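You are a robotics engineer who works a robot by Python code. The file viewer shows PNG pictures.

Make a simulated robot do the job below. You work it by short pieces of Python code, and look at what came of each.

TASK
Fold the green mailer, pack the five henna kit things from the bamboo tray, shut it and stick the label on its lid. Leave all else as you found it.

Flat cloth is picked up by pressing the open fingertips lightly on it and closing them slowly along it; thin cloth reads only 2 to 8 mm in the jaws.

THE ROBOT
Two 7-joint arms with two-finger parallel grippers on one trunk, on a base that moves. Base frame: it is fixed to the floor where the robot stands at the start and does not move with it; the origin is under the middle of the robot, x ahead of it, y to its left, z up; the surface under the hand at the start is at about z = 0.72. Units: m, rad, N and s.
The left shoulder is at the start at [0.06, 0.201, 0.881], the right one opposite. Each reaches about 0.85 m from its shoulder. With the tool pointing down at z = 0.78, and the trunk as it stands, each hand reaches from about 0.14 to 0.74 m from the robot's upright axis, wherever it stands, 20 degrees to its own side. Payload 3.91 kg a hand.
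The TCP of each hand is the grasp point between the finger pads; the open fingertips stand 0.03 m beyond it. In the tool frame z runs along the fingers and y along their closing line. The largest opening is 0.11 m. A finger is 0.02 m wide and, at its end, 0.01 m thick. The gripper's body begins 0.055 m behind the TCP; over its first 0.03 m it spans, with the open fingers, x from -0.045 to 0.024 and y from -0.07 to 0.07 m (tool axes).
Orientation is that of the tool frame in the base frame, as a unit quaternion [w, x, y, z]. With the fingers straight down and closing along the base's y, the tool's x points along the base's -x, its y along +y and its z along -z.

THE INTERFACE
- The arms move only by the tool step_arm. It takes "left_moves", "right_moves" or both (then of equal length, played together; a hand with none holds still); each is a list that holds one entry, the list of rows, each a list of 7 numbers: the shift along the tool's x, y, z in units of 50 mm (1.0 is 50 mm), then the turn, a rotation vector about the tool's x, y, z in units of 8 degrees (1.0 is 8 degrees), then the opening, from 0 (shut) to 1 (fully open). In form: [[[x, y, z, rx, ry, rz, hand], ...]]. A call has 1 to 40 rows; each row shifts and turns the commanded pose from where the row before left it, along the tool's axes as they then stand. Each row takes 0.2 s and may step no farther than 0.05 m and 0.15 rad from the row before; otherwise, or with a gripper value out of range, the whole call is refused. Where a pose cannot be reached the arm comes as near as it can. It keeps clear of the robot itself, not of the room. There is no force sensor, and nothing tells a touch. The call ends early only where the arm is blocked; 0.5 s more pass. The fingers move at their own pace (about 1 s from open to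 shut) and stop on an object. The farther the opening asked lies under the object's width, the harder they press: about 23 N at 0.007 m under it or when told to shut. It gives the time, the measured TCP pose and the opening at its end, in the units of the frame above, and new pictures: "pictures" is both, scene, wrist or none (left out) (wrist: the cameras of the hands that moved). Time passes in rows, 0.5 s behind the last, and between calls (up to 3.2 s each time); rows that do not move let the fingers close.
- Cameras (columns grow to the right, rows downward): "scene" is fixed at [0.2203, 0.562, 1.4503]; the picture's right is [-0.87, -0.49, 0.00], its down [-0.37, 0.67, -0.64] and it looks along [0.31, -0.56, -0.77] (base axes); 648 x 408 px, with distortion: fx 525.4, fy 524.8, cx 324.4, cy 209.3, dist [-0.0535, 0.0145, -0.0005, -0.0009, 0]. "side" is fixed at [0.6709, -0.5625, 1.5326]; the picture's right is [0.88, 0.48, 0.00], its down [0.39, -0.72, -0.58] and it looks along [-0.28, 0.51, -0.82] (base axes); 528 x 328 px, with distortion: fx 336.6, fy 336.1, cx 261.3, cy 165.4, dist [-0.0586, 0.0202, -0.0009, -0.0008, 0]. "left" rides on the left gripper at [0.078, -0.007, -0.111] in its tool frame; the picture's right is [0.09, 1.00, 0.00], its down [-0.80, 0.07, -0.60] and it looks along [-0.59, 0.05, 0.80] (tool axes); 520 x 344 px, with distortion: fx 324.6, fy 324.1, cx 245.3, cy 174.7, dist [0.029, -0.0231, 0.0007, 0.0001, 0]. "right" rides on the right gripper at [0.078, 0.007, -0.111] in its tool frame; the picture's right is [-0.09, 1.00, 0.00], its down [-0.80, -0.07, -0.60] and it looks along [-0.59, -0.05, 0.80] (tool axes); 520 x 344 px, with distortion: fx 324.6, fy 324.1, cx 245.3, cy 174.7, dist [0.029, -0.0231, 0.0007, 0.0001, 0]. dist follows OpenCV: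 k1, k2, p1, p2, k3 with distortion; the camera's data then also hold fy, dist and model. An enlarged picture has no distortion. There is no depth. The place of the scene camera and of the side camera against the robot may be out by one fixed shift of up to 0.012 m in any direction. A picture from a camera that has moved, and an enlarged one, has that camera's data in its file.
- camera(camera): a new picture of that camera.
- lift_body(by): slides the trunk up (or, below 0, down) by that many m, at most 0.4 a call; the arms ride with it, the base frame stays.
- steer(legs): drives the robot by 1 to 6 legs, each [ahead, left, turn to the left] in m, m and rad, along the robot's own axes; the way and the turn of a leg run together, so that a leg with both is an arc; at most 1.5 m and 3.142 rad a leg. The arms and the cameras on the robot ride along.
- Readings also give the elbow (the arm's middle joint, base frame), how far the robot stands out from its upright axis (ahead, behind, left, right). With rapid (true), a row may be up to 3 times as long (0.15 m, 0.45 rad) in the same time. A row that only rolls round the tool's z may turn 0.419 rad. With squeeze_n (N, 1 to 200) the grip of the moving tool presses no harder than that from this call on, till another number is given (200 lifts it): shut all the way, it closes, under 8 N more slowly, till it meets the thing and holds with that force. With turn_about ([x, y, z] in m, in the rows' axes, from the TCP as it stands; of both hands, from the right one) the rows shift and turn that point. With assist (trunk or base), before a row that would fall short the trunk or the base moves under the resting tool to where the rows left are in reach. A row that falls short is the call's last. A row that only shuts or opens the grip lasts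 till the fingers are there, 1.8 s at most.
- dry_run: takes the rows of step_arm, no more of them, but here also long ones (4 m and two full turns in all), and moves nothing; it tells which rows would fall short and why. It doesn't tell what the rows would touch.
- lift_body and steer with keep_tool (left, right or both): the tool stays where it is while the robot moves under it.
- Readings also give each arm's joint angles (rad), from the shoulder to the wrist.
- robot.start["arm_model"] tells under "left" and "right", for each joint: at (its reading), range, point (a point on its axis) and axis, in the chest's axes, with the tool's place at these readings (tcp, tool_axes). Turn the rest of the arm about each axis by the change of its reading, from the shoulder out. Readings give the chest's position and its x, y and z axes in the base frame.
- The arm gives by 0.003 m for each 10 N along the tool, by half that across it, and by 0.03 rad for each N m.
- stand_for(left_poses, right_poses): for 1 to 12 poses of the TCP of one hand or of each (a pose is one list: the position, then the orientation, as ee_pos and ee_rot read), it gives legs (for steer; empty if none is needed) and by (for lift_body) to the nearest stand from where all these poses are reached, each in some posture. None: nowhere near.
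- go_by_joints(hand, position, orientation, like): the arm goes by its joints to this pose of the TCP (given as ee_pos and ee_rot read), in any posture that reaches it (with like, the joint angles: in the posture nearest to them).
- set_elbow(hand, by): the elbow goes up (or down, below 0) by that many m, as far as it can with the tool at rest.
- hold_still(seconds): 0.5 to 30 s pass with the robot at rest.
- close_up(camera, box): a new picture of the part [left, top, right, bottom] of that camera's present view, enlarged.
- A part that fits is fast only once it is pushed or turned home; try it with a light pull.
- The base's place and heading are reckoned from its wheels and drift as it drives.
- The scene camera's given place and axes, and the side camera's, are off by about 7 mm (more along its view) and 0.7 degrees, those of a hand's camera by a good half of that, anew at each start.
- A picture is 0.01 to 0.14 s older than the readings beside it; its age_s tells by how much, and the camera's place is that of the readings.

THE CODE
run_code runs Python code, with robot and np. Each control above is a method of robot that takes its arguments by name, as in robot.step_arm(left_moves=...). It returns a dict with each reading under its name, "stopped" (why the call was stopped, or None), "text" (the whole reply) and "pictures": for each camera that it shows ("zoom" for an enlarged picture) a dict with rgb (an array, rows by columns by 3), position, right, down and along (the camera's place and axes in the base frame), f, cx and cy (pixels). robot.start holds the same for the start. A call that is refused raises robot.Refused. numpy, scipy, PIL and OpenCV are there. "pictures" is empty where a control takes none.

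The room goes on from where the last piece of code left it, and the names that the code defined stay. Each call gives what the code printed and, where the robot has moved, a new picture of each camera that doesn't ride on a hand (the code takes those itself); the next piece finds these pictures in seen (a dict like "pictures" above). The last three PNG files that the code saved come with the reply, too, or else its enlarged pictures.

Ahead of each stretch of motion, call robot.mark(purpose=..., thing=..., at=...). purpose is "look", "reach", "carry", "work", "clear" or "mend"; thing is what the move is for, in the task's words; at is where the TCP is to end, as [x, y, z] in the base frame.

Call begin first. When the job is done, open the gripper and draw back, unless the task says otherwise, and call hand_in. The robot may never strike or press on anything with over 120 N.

Request:
begin()

```text
The code runs in /workdir/runs/start0.
time: 0.0
left_ee_pos: [0.48, -0.0382, 0.9552]
left_ee_rot: [-0.001, 0.0, 1.0, 0.001]
left_width: 0.1099
left_joint angles: [-0.693, 0.723, -0.073, 1.084, -0.232, 1.55, 0.661]
left_elbow: [0.2342, 0.1537, 1.1666]
right_ee_pos: [0.3009, -0.4573, 0.9452]
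right_ee_rot: [-0.001, -0.001, 1.0, 0.0]
right_width: 0.1097
right_joint angles: [0.353, -0.093, -0.176, 1.646, -0.321, 1.41, -0.506]
right_elbow: [0.0317, -0.3048, 1.2011]
trunk travel left (down, up): [-0.325, 0.265]
robot x, y, heading: [-0.0016, 0.0025, 0.001]
stands out: [0.532, 0.287, 0.298, 0.527]
chest position: [0.0013, -0.0007, 0.8815]
chest axes: [[1.0, 0.0, -0.0014], [0.0, 1.0, 0.0011], [0.0014, -0.0011, 1.0]]
at 0 s; pictures: scene, side
```

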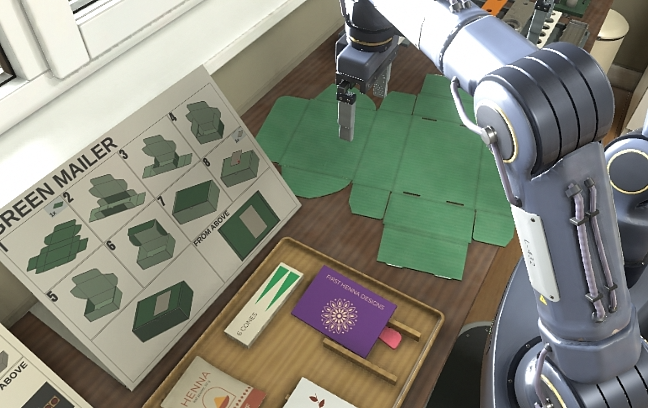

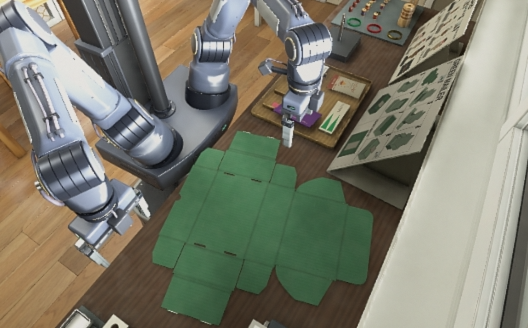

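```python
import json
print({k:(v if k not in('pictures','text') else '...') for k,v in robot.start.items()})
print(robot.start['text'])
from PIL import Image
def save(p,name,scale=1):
    im=Image.fromarray(np.asarray(p['rgb']).astype(np.uint8))
    if scale!=1: im=im.resize((int(im.width*scale),int(im.height*scale)),Image.LANCZOS)
    im.save(name)
r=robot.close_up(camera='scene',box=[0,60,310,400]); print(r['text']); z=r['pictures']['zoom']; print({k:(v if k!='rgb' else v.shape) for k,v in z.items()})
save(z,'a.png')
r=robot.close_up(camera='scene',box=[140,220,460,408]); save(r['pictures']['zoom'],'b.png')
r=robot.close_up(camera='side',box=[130,110,400,328]); save(r['pictures']['zoom'],'c.png')
```

```text
{'stopped': None, 'text': '...', 'time': 0.0, 'left_ee_pos': [0.48, -0.0382, 0.9552], 'left_ee_rot': [-0.001, 0.0, 1.0, 0.001], 'left_width': 0.1099, 'left_joint angles': [-0.693, 0.723, -0.073, 1.084, -0.232, 1.55, 0.661], 'left_elbow': [0.2342, 0.1537, 1.1666], 'right_ee_pos': [0.3009, -0.4573, 0.9452], 'right_ee_rot': [-0.001, -0.001, 1.0, 0.0], 'right_width': 0.1097, 'right_joint angles': [0.353, -0.093, -0.176, 1.646, -0.321, 1.41, -0.506], 'right_elbow': [0.0317, -0.3048, 1.2011], 'trunk travel left (down, up)': [-0.325, 0.265], 'robot x, y, heading': [-0.0016, 0.0025, 0.001], 'stands out': [0.532, 0.287, 0.298, 0.527], 'chest position': [0.0013, -0.0007, 0.8815], 'chest axes': [[1.0, 0.0, -0.0014], [0.0, 1.0, 0.0011], [0.0014, -0.0011, 1.0]], 'pictures': '...', 'arm_model': {'left': {'at': [-0.6922, 0.72169, -0.07348, 1.08333, -0.23195, 1.54915, 0.66148], 'range': [[-2.25147, 2.25147], [-1.46608, 2.05949], [-2.56563, 2.56563], [0.03491, 2.6529], [-2.86234, 2.86234], [-2.00713, 2.00713], [-3.00197, 3.00197]], 'point': [[0.059, 0.147, -0.151], [0.0588, 0.2024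, 0.0001], [0.1102, 0.1884, 0.0863], [0.2303, 0.1558, 0.2876], [0.309, 0.0945, 0.2856], [0.4764, -0.0358, 0.2815], [0.4766, -0.0359, 0.2115]], 'axis': [[-0.0013, 0.3439, 0.939], [0.6386, 0.7229, -0.2639], [-0.5075, 0.1378, -0.8506], [0.5943, 0.7707, -0.2297], [-0.7889, 0.6142, 0.0195], [0.6143, 0.7891, 0.0002], [-0.0018, 0.0012, 1.0]], 'slides': [False, False, False, False, False, False, False], 'tcp': [0.4768, -0.0361, 0.0765], 'tool_axes': [[-1.0, -0.0001, -0.0018], [-0.0001, 1.0, -0.0012], [0.0018, -0.0012, -1.0]]}, 'right': {'at': [0.35308, -0.0925, -0.17663, 1.64654, -0.32062, 1.41092, -0.50702], 'range': [[-2.25147, 2.25147], [-1.46608, 2.05949], [-2.56563, 2.56563], [0.03491, 2.6529], [-2.86234, 2.86234], [-2.00713, 2.00713], [-3.00197, 3.00197]], 'point': [[0.059, -0.1454, -0.1507], [0.0588, -0.2005, 0.0005], [0.0498, -0.2319, 0.0965], [0.029, -0.3054, 0.3205], [0.1152, -0.3533, 0.3048], [0.2984, -0.455, 0.2715], [0.2985, -0.4551, 0.2015]], 'axis': [[0.0013, 0.3419, -0.9398], [0.3453, 0.8818, 0.3213], [-0.088, -0.3104, 0.9465], [0.5041, 0.8057, 0.3111], [0.8634, -0.4795, -0.157], [0.4855, 0.8742, -0.0002], [0.0018, -0.0012, -1.0]], 'slides': [False, False, False, False, False, False, False], 'tcp': [0.2988, -0.4553, 0.0665], 'tool_axes': [[-1.0, 0.0, -0.0018], [0.0, 1.0, -0.0013], [0.0018, -0.0012, -1.0]]}}}
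time: 0.0
left_ee_pos: [0.48, -0.0382, 0.9552]
left_ee_rot: [-0.001, 0.0, 1.0, 0.001]
left_width: 0.1099
left_joint angles: [-0.693, 0.723, -0.073, 1.084, -0.232, 1.55, 0.661]
left_elbow: [0.2342, 0.1537, 1.1666]
right_ee_pos: [0.3009, -0.4573, 0.9452]
right_ee_rot: [-0.001, -0.001, 1.0, 0.0]
right_width: 0.1097
right_joint angles: [0.353, -0.093, -0.176, 1.646, -0.321, 1.41, -0.506]
right_elbow: [0.0317, -0.3048, 1.2011]
trunk travel left (down, up): [-0.325, 0.265]
robot x, y, heading: [-0.0016, 0.0025, 0.001]
stands out: [0.532, 0.287, 0.298, 0.527]
chest position: [0.0013, -0.0007, 0.8815]
chest axes: [[1.0, 0.0, -0.0014], [0.0, 1.0, 0.0011], [0.0014, -0.0011, 1.0]]
1.18 times; it has an f, cx and cy of its own
{'position': array([0.2203, 0.562 , 1.4503]), 'right': array([-0.8729, -0.4879,  0.    ]), 'down': array([-0.3738,  0.6688, -0.6426]), 'along': array([ 0.3136, -0.5609, -0.7662]), 'f': 619.4, 'cx': 401.9, 'cy': 179.7, 'age_s': 0.05, 'rgb': (411, 648, 3)}
at 0 s; pictures: a.png, b.png, c.png
```

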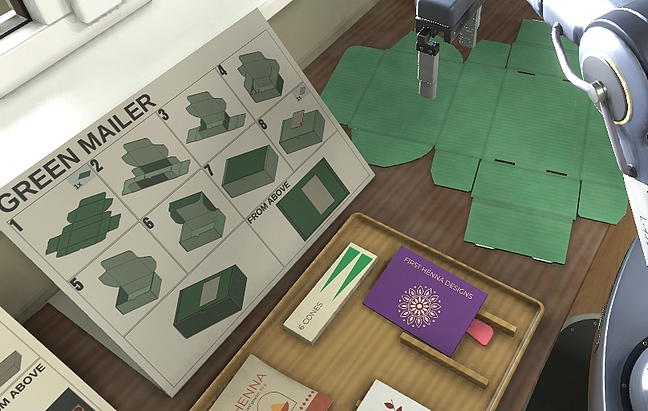

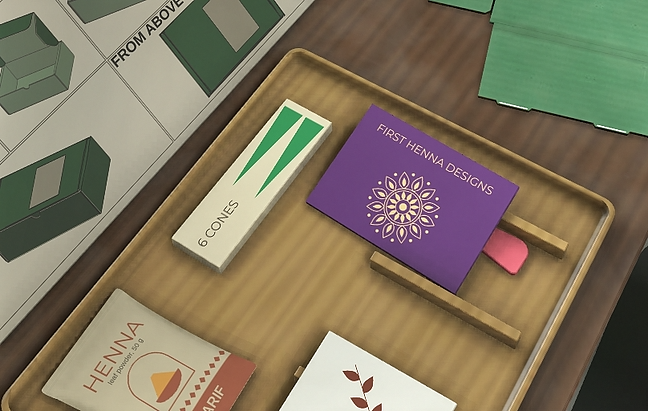

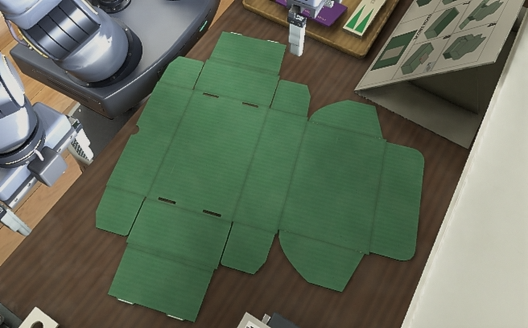

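```python
for n,b in zip('abc',[[0,180,130,300],[70,130,190,230],[140,85,275,200]]):
    r=robot.close_up(camera='scene',box=b); print(r['text']); save(r['pictures']['zoom'],n+'.png',1.5)
```

```text
3.35 times; it has an f, cx and cy of its own
4.05 times; it has an f, cx and cy of its own
3.54 times; it has an f, cx and cy of its own
at 0 s; pictures: a.png, b.png, c.png
```

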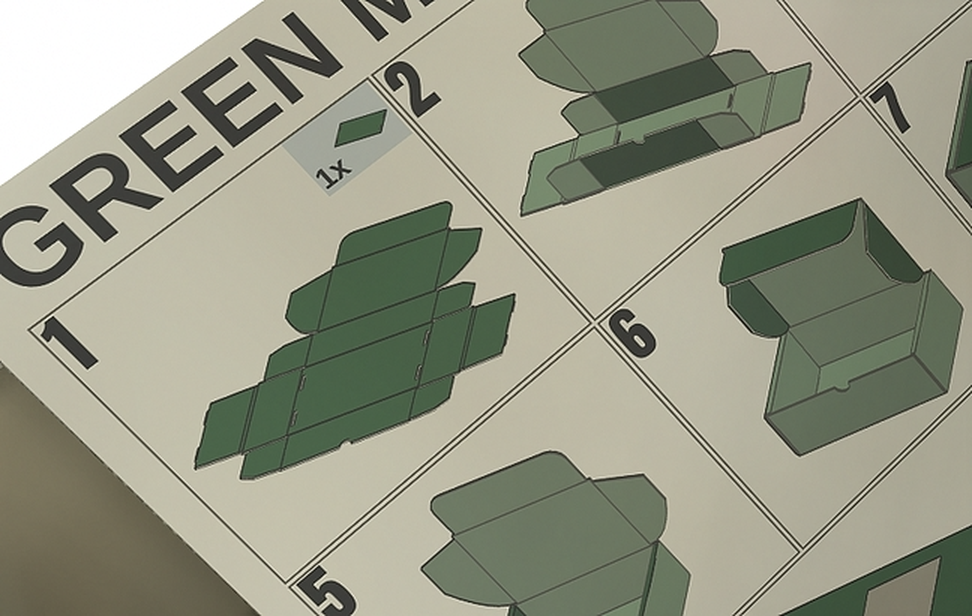

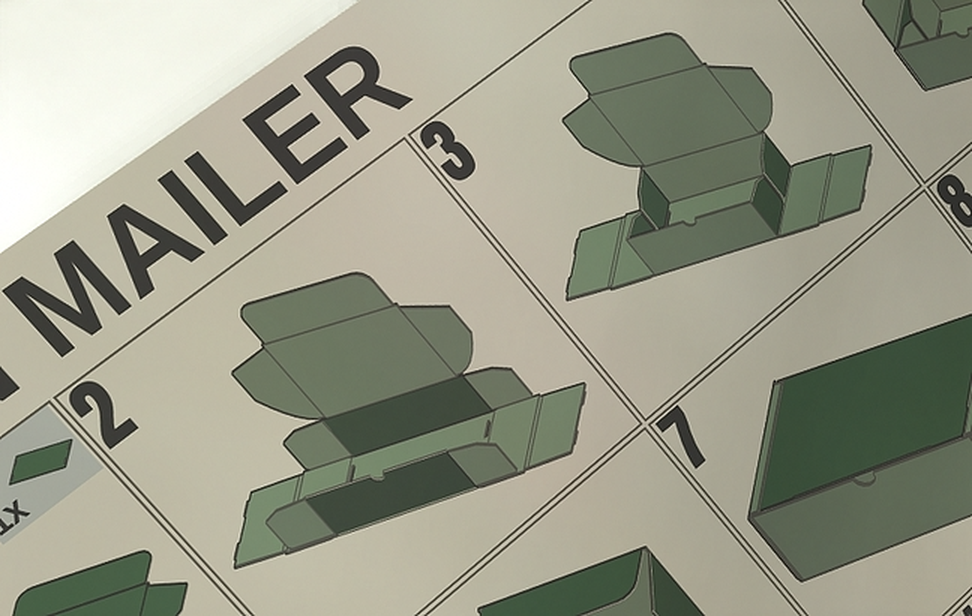

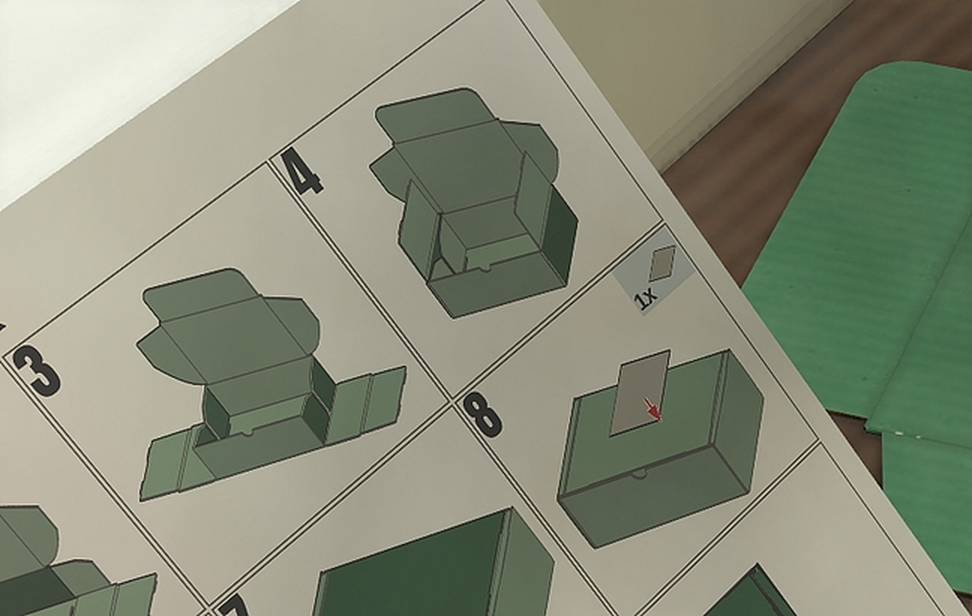

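```python
for n,c,b in zip('abc',['scene','scene','side'],[[90,210,220,350],[160,130,300,280],[240,50,400,160]]):
    r=robot.close_up(camera=c,box=b); print(r['text']); save(r['pictures']['zoom'],n+'.png',1.5)
```

```text
2.89 times; it has an f, cx and cy of its own
2.72 times; it has an f, cx and cy of its own
2.93 times; it has an f, cx and cy of its own
at 0 s; pictures: a.png, b.png, c.png
```

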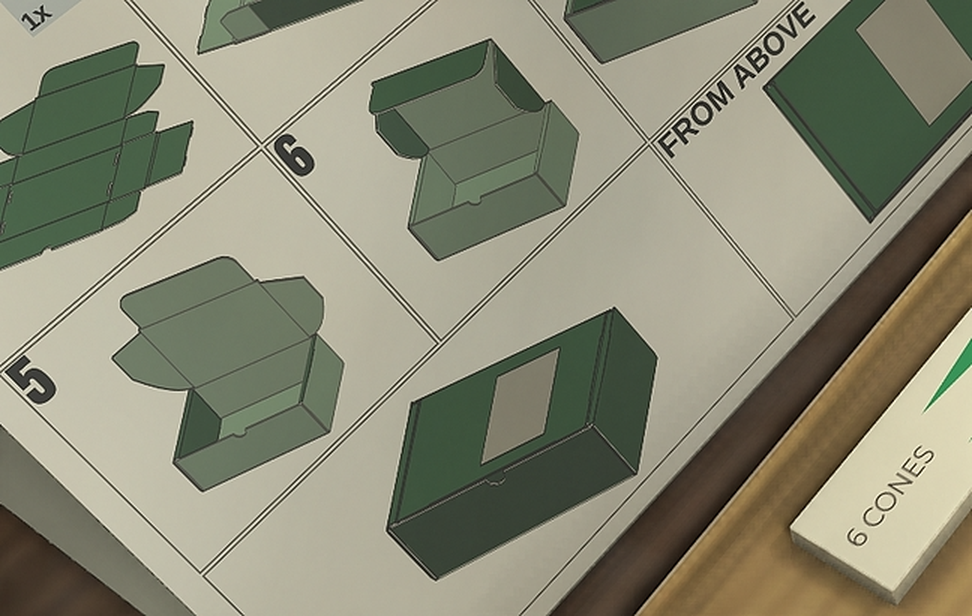

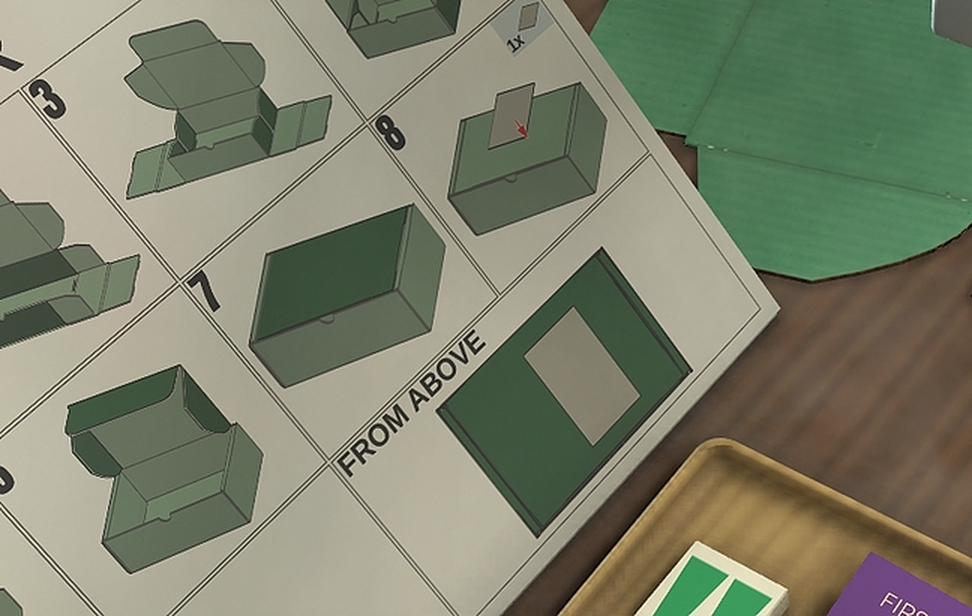

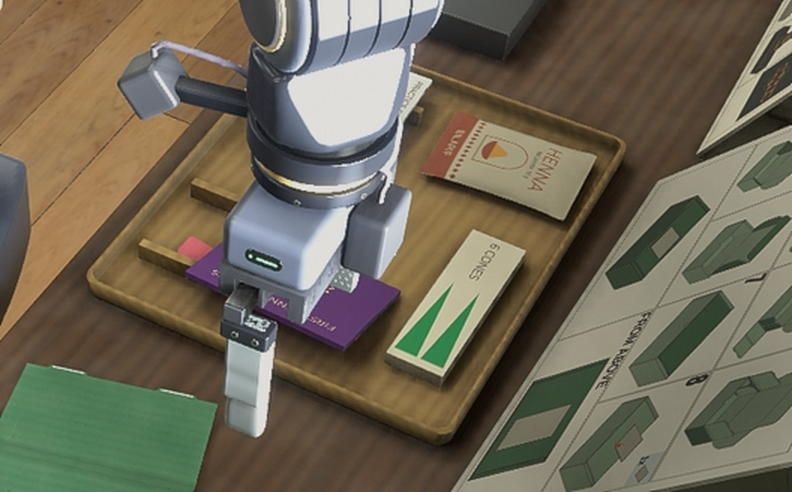

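```python
for n,c in zip('ab',['left','right']):
    r=robot.camera(camera=c); print(r['text']); p=r['pictures'][c]; save(p,n+'.png',2); print({k:(v if k!='rgb' else v.shape) for k,v in p.items()})
    globals()['P0'+c]=p
r=robot.close_up(camera='side',box=[0,240,330,328]);save(r['pictures']['zoom'],'c.png',2)
```

```text
taken
{'position': array([ 0.4009, -0.0459,  1.0665]), 'right': array([-0.0864,  0.9962,  0.0019]), 'down': array([0.802 , 0.0684, 0.5935]), 'along': array([ 0.5911,  0.0528, -0.8049]), 'f': 324.6, 'cx': 245.3, 'cy': 174.7, 'fy': 324.1, 'dist': array([ 0.029 , -0.0231,  0.0007,  0.0001,  0.    ]), 'model': 'radial', 'age_s': 0.035, 'rgb': (344, 520, 3)}
taken
{'position': array([ 0.2246, -0.4504,  1.0568]), 'right': array([0.0879, 0.9961, 0.0023]), 'down': array([ 0.8016, -0.0722,  0.5935]), 'along': array([ 0.5914, -0.0503, -0.8048]), 'f': 324.6, 'cx': 245.3, 'cy': 174.7, 'fy': 324.1, 'dist': array([ 0.029 , -0.0231,  0.0007,  0.0001,  0.    ]), 'model': 'radial', 'age_s': 0.048, 'rgb': (344, 520, 3)}
at 0 s; pictures: a.png, b.png, c.png
```

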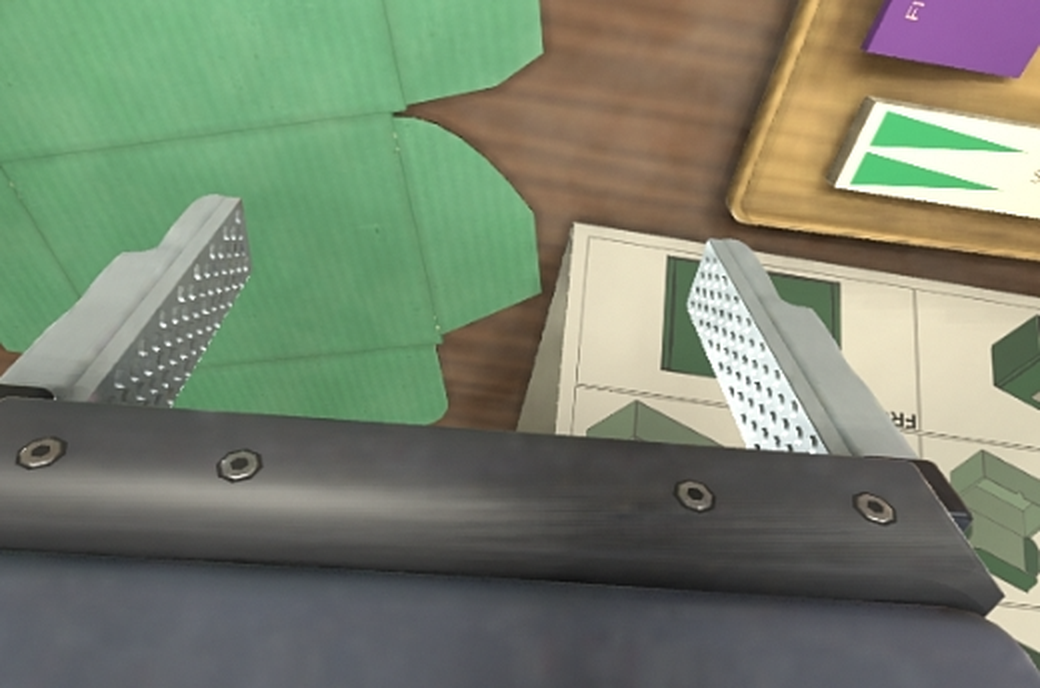

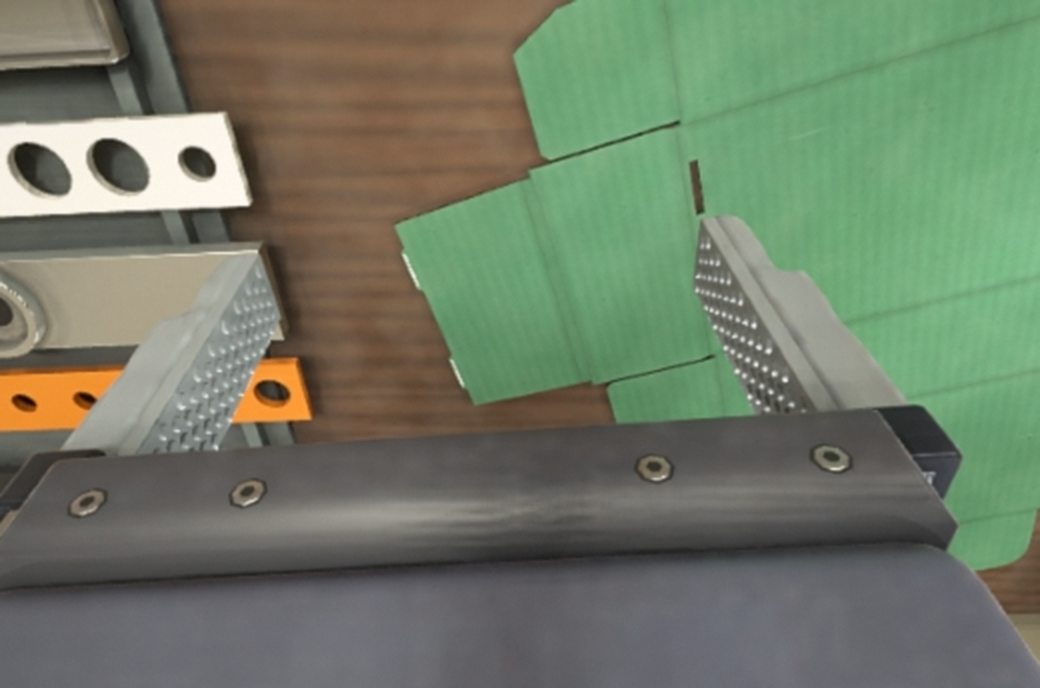

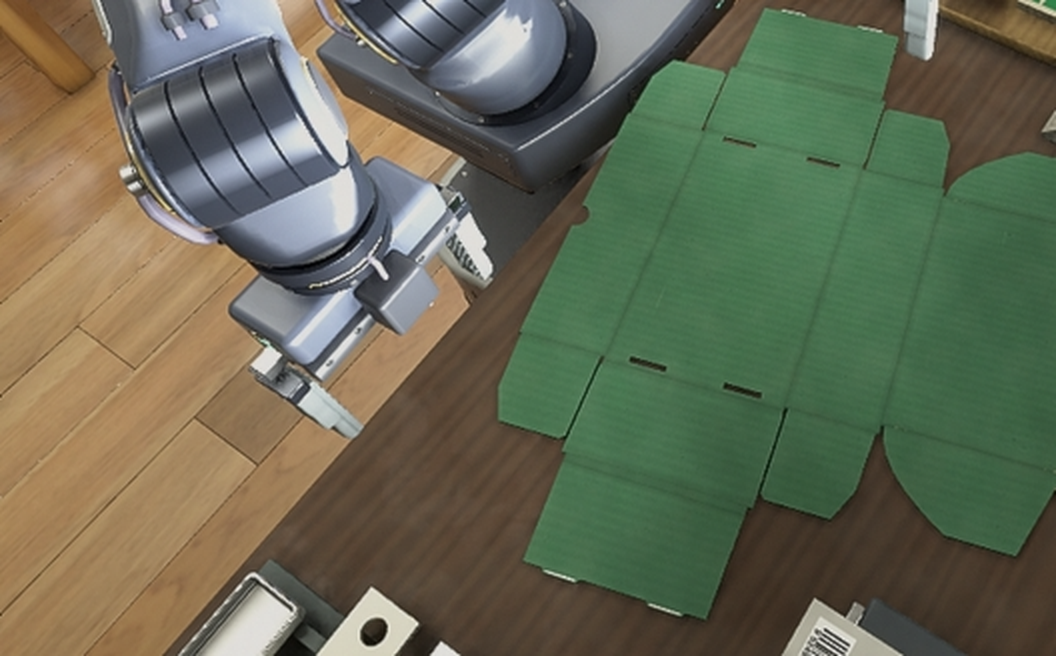

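```python
import cv2
from scipy.spatial.transform import Rotation as Rot
def camK(p):
    return np.array([[p['f'],0,p['cx']],[0,p.get('fy',p['f']),p['cy']],[0,0,1.]]), np.array(p.get('dist',np.zeros(5)),float)
def camR(p): return np.array([p['right'],p['down'],p['along']],float)
def proj(p,X):
    X=np.asarray(X,float); sh=X.shape[:-1]
    c=(X.reshape(-1,3)-np.array(p['position']))@camR(p).T
    K,d=camK(p); x=c[:,0]/c[:,2]; y=c[:,1]/c[:,2]; r2=x*x+y*y
    k=1+d[0]*r2+d[1]*r2**2+d[4]*r2**3
    xd=x*k+2*d[2]*x*y+d[3]*(r2+2*x*x); yd=y*k+d[2]*(r2+2*y*y)+2*d[3]*x*y
    uv=np.stack([K[0,0]*xd+K[0,2],K[1,1]*yd+K[1,2]],-1)
    uv[(c[:,2]<=0.01)|(r2>2.0)]=-1e4
    return uv.reshape(sh+(2,))
def ray(p,uv):
    K,d=camK(p); n=cv2.undistortPoints(np.array(uv,float).reshape(-1,1,2),K,d).reshape(-1,2)
    v=np.c_[n,np.ones(len(n))]@camR(p); return v/np.linalg.norm(v,axis=1,keepdims=True)
def unproj(p,uv,z=0.72):
    v=ray(p,uv); o=np.array(p['position']); t=(z-o[2])/v[:,2]; return o+v*t[:,None]
def tri(obs):
    A=np.zeros((3,3));b=np.zeros(3)
    for p,uv in obs:
        v=ray(p,uv)[0]; M=np.eye(3)-np.outer(v,v); A+=M; b+=M@np.array(p['position'])
    X=np.linalg.solve(A,b); return X,[np.round(proj(p,X)-np.array(uv),1) for p,uv in obs]
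def ortho(p,xr,yr,z=0.72,res=0.001,grid=0.05):
    # image: up = +x, left = +y
    xs=np.arange(xr[1],xr[0],-res); ys=np.arange(yr[1],yr[0],-res)
    X,Y=np.meshgrid(xs,ys,indexing='ij'); uv=proj(p,np.stack([X,Y,np.full_like(X,z)],-1)).astype(np.float32)
    im=cv2.remap(np.ascontiguousarray(p['rgb']).astype(np.uint8),uv[...,0],uv[...,1],cv2.INTER_CUBIC)
    if grid:
        for gx in np.arange(np.ceil(xr[0]/grid)*grid,xr[1],grid):
            r=int(round((xr[1]-gx)/res)); cv2.line(im,(0,r),(12,r),(255,255,0),1); cv2.putText(im,'%.2f'%gx,(14,r+4),0,0.4,(255,255,0),1)
            for gy in np.arange(np.ceil(yr[0]/grid)*grid,yr[1],grid):
                c=int(round((yr[1]-gy)/res)); cv2.drawMarker(im,(c,r),(255,255,0),cv2.MARKER_CROSS,5,1)
        for gy in np.arange(np.ceil(yr[0]/grid)*grid,yr[1],grid):
            c=int(round((yr[1]-gy)/res)); cv2.putText(im,'%.2f'%gy,(c-16,14),0,0.4,(255,255,0),1)
    return im
def sv(im,n): Image.fromarray(im).save(n)
S0={c:robot.camera(camera=c)['pictures'][c] for c in['scene','side']}
sv(ortho(S0['scene'],[0.1,0.9],[-0.8,0.6],res=0.0012),'a.png')
sv(ortho(S0['side'],[0.1,0.9],[-0.8,0.6],res=0.0012),'b.png')
r=robot.close_up(camera='side',box=[220,290,320,328]);save(r['pictures']['zoom'],'c.png',2)
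```

```text
at 0 s; pictures: a.png, b.png, c.png
```

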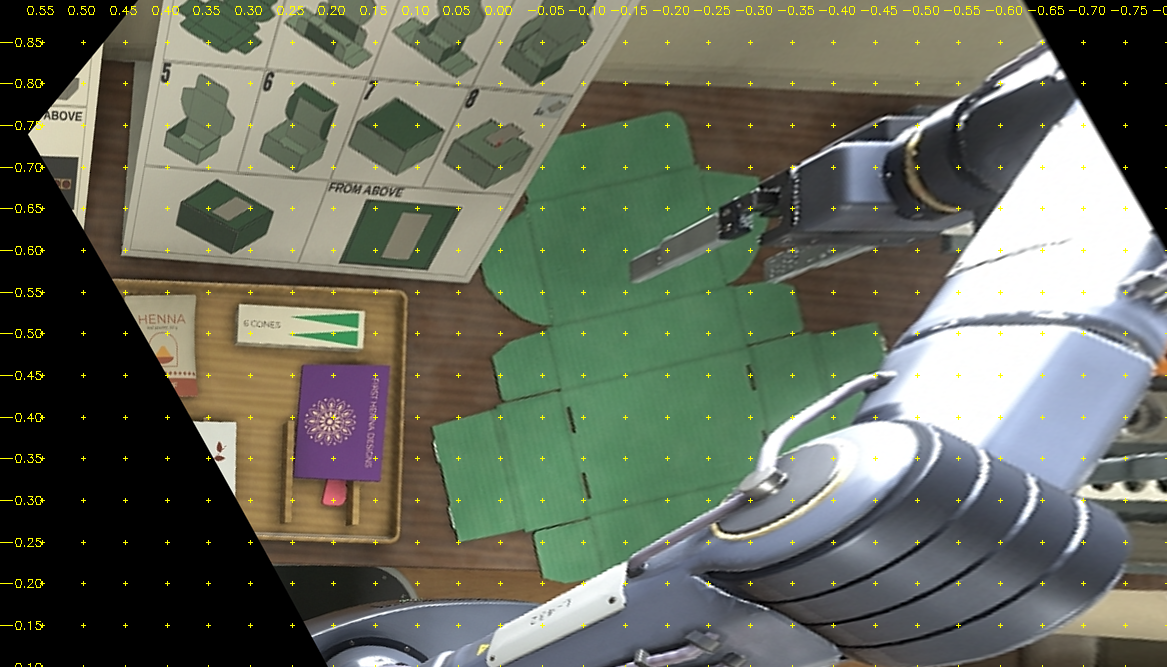

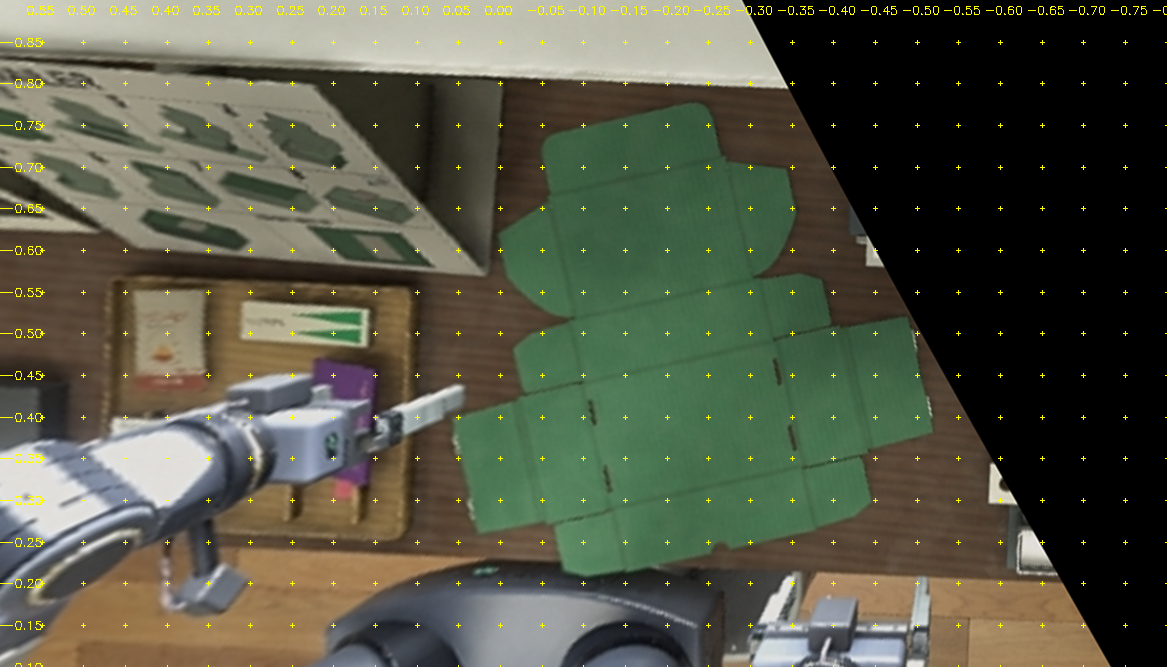

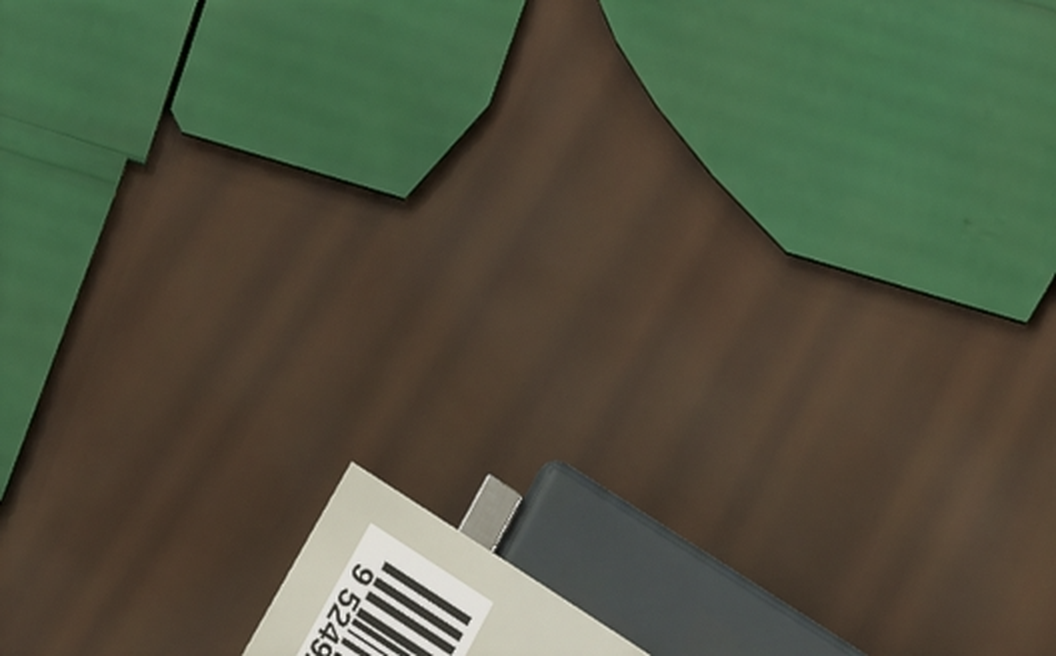

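```python
SIZE={'scene':(648,408),'side':(528,328),'left':(520,344),'right':(520,344)}
def hires(c,box=None,mag=3):
    # mosaic of close-ups into one undistorted pinhole picture with mag times the focal length
    base=robot.camera(camera=c)['pictures'][c]; W,H=SIZE[c]
    if box is None: box=[0,0,W,H]
    l,t,r_,b=box; f=base['f']*mag
    out=dict(position=base['position'],right=base['right'],down=base['down'],along=base['along'],f=f,cx=(base['cx']-l+0.5)*mag-0.5,cy=(base['cy']-t+0.5)*mag-0.5,cam=c)
    w,h=int((r_-l)*mag),int((b-t)*mag); im=np.zeros((h,w,3),np.uint8); best=np.full((h,w),-1e9)
    tw,th=W/mag,H/mag
    nx=max(1,int(np.ceil((r_-l-tw)/(tw*0.8)))+1); ny=max(1,int(np.ceil((b-t-th)/(th*0.8)))+1)
    U,V=np.meshgrid(np.arange(w),np.arange(h))
    D=np.stack([(U-out['cx'])/f,(V-out['cy'])/f,np.ones_like(U)],-1)@camR(out)
    for x0 in np.linspace(l,max(l,r_-tw),nx):
        for y0 in np.linspace(t,max(t,b-th),ny):
            z=robot.close_up(camera=c,box=[int(x0),int(y0),int(min(W,x0+tw)),int(min(H,y0+th))])['pictures']['zoom']
            C=D@camR(z).T; u=(C[...,0]/C[...,2]*z['f']+z['cx']).astype(np.float32); v=(C[...,1]/C[...,2]*z['f']+z['cy']).astype(np.float32)
            zh,zw=z['rgb'].shape[:2]; m=np.minimum(np.minimum(u,zw-1-u),np.minimum(v,zh-1-v))
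            s=(m>best)&(m>=0); im[s]=cv2.remap(np.ascontiguousarray(z['rgb']).astype(np.uint8),u,v,cv2.INTER_CUBIC)[s]; best[s]=m[s]
    out['rgb']=im; return out
import time; t0=time.time()
H0={c:hires(c) for c in SIZE}
print(time.time()-t0)
import pickle; pickle.dump(H0,open('H0.pkl','wb'))
sv(ortho(H0['side'],[0.18,0.8],[-0.55,0.1],res=0.0006),'a.png')
sv(ortho(H0['scene'],[0.18,0.8],[-0.55,0.1],res=0.0006),'b.png')
sv(ortho(H0['right'],[0.18,0.8],[-0.55,0.1],res=0.0006),'c.png')
```

```text
71.92793679237366
at 0 s; pictures: a.png, b.png, c.png
```

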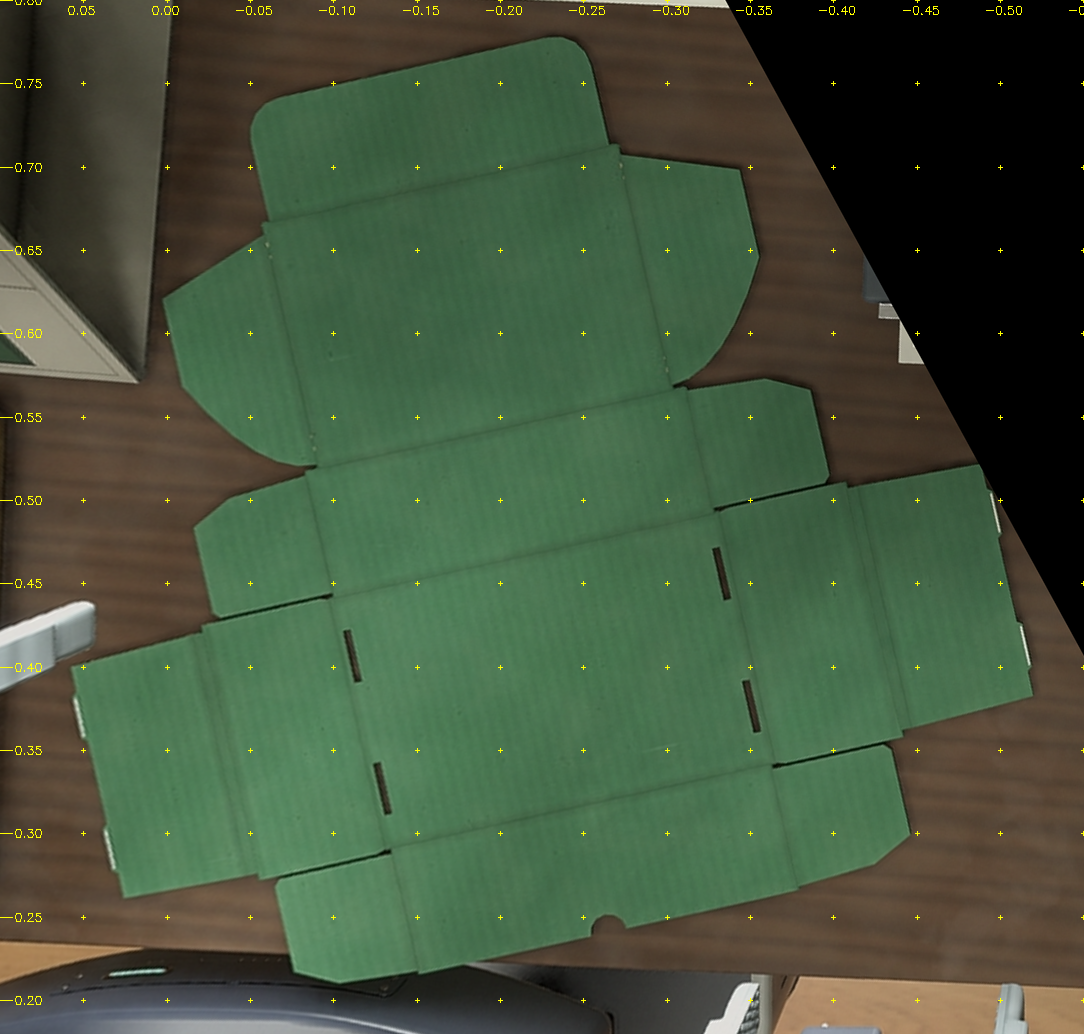

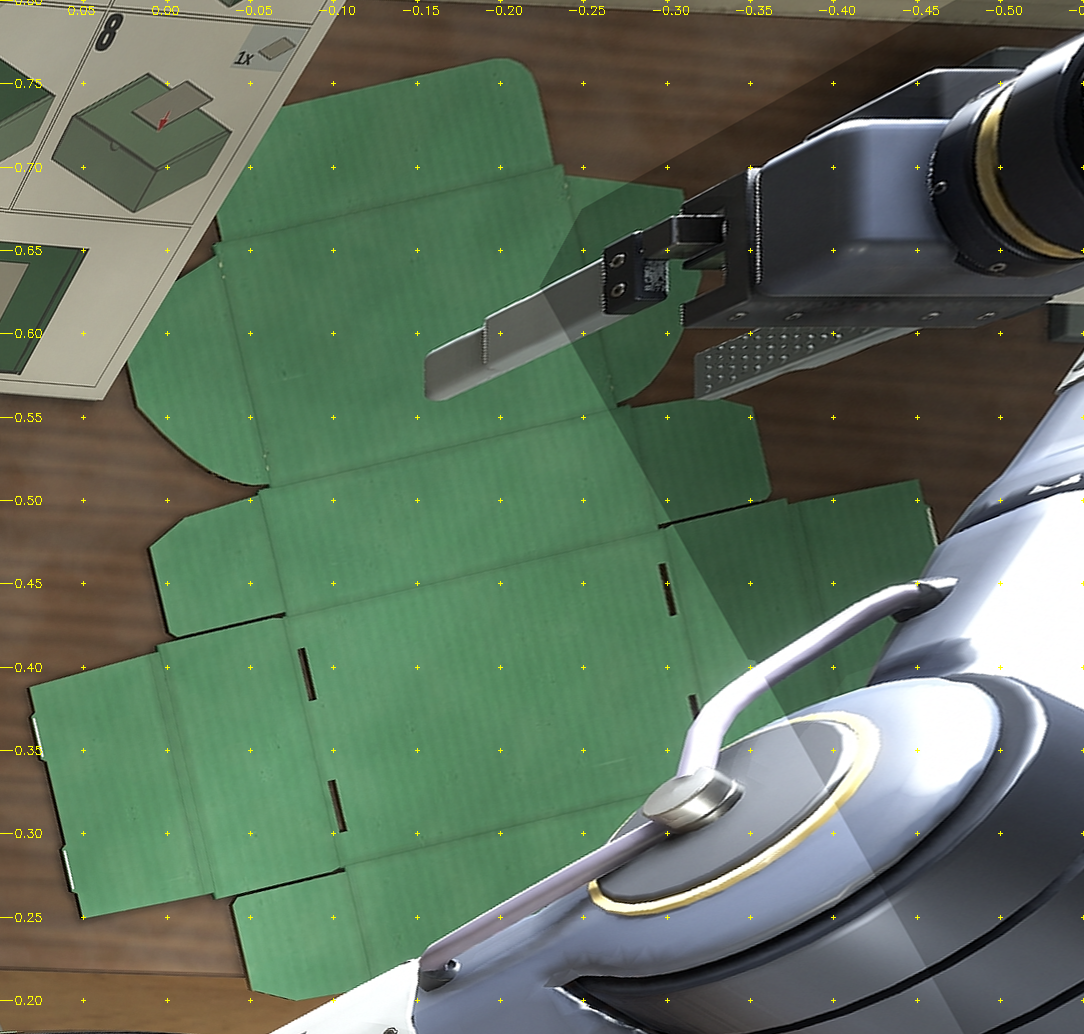

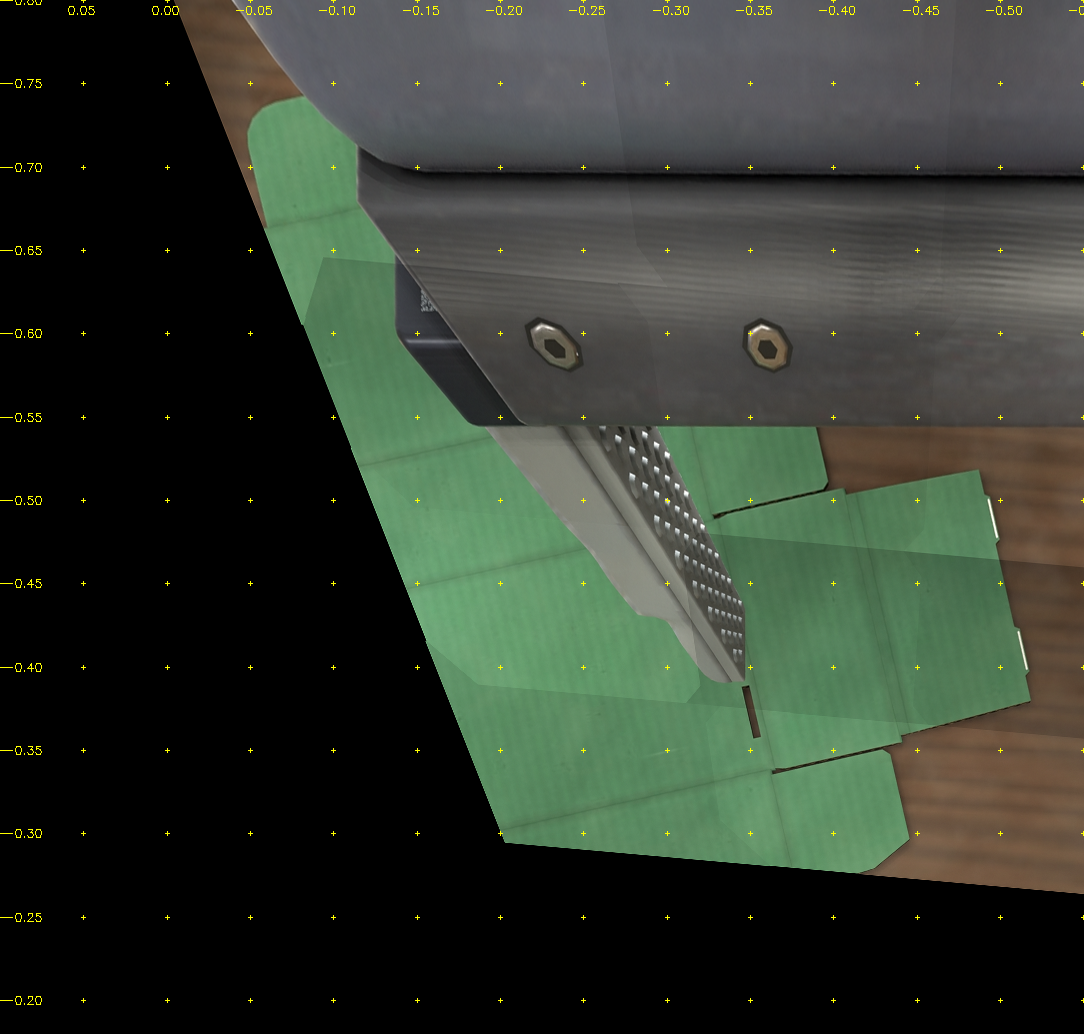

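```python
sv(ortho(H0['left'],[0.3,0.8],[-0.35,0.3],res=0.0006),'a.png')
def quatR(q): return Rot.from_quat([q[1],q[2],q[3],q[0]]).as_matrix()
def crop(p,c,half,scale,marks=[]):
    c=np.round(c).astype(int); im=p['rgb']
    M=np.array([[scale,0,-(c[0]-half[0])*scale],[0,scale,-(c[1]-half[1])*scale]],float)
    o=cv2.warpAffine(np.ascontiguousarray(im).astype(np.uint8),M,(int(2*half[0]*scale),int(2*half[1]*scale)),flags=cv2.INTER_CUBIC)
    for m in marks:
        q=M@np.r_[m,1]; cv2.drawMarker(o,(int(round(q[0])),int(round(q[1]))),(255,0,0),cv2.MARKER_CROSS,9,1)
    step=20 if scale>=2 else 50
    for u in range(int(np.ceil((c[0]-half[0])/step))*step,int(c[0]+half[0]),step):
        x=int((u-c[0]+half[0])*scale); cv2.line(o,(x,0),(x,6),(255,255,0),1); cv2.putText(o,str(u),(x-12,17),0,0.35,(255,255,0),1)
    for v in range(int(np.ceil((c[1]-half[1])/step))*step,int(c[1]+half[1]),step):
        y=int((v-c[1]+half[1])*scale); cv2.line(o,(0,y),(6,y),(255,255,0),1); cv2.putText(o,str(v),(8,y+4),0,0.35,(255,255,0),1)
    return o
def tipcorners(pos,q,w):
    R=quatR(q); return np.array([np.array(pos)+R@np.array([sx*0.01,sy*(w/2+d),0.03]) for sy in(1,-1) for d in(0,0.01) for sx in(1,-1)])
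st=robot.start
TL=tipcorners(st['left_ee_pos'],st['left_ee_rot'],0.11); TR=tipcorners(st['right_ee_pos'],st['right_ee_rot'],0.11)
ims=[]
for c,T in[('scene',TL),('side',TL),('side',TR)]:
    uv=proj(H0[c],T); ims.append(crop(H0[c],uv.mean(0),(100,130),2.5,uv))
sv(np.hstack(ims),'b.png')
ims=[]
for c,T in[('left',TL),('right',TR)]:
    uv=proj(H0[c],T); ims.append(crop(H0[c],uv.mean(0),(480,160),1.4,uv))
sv(np.vstack(ims),'c.png')
```

```text
at 0 s; pictures: a.png, b.png, c.png
```

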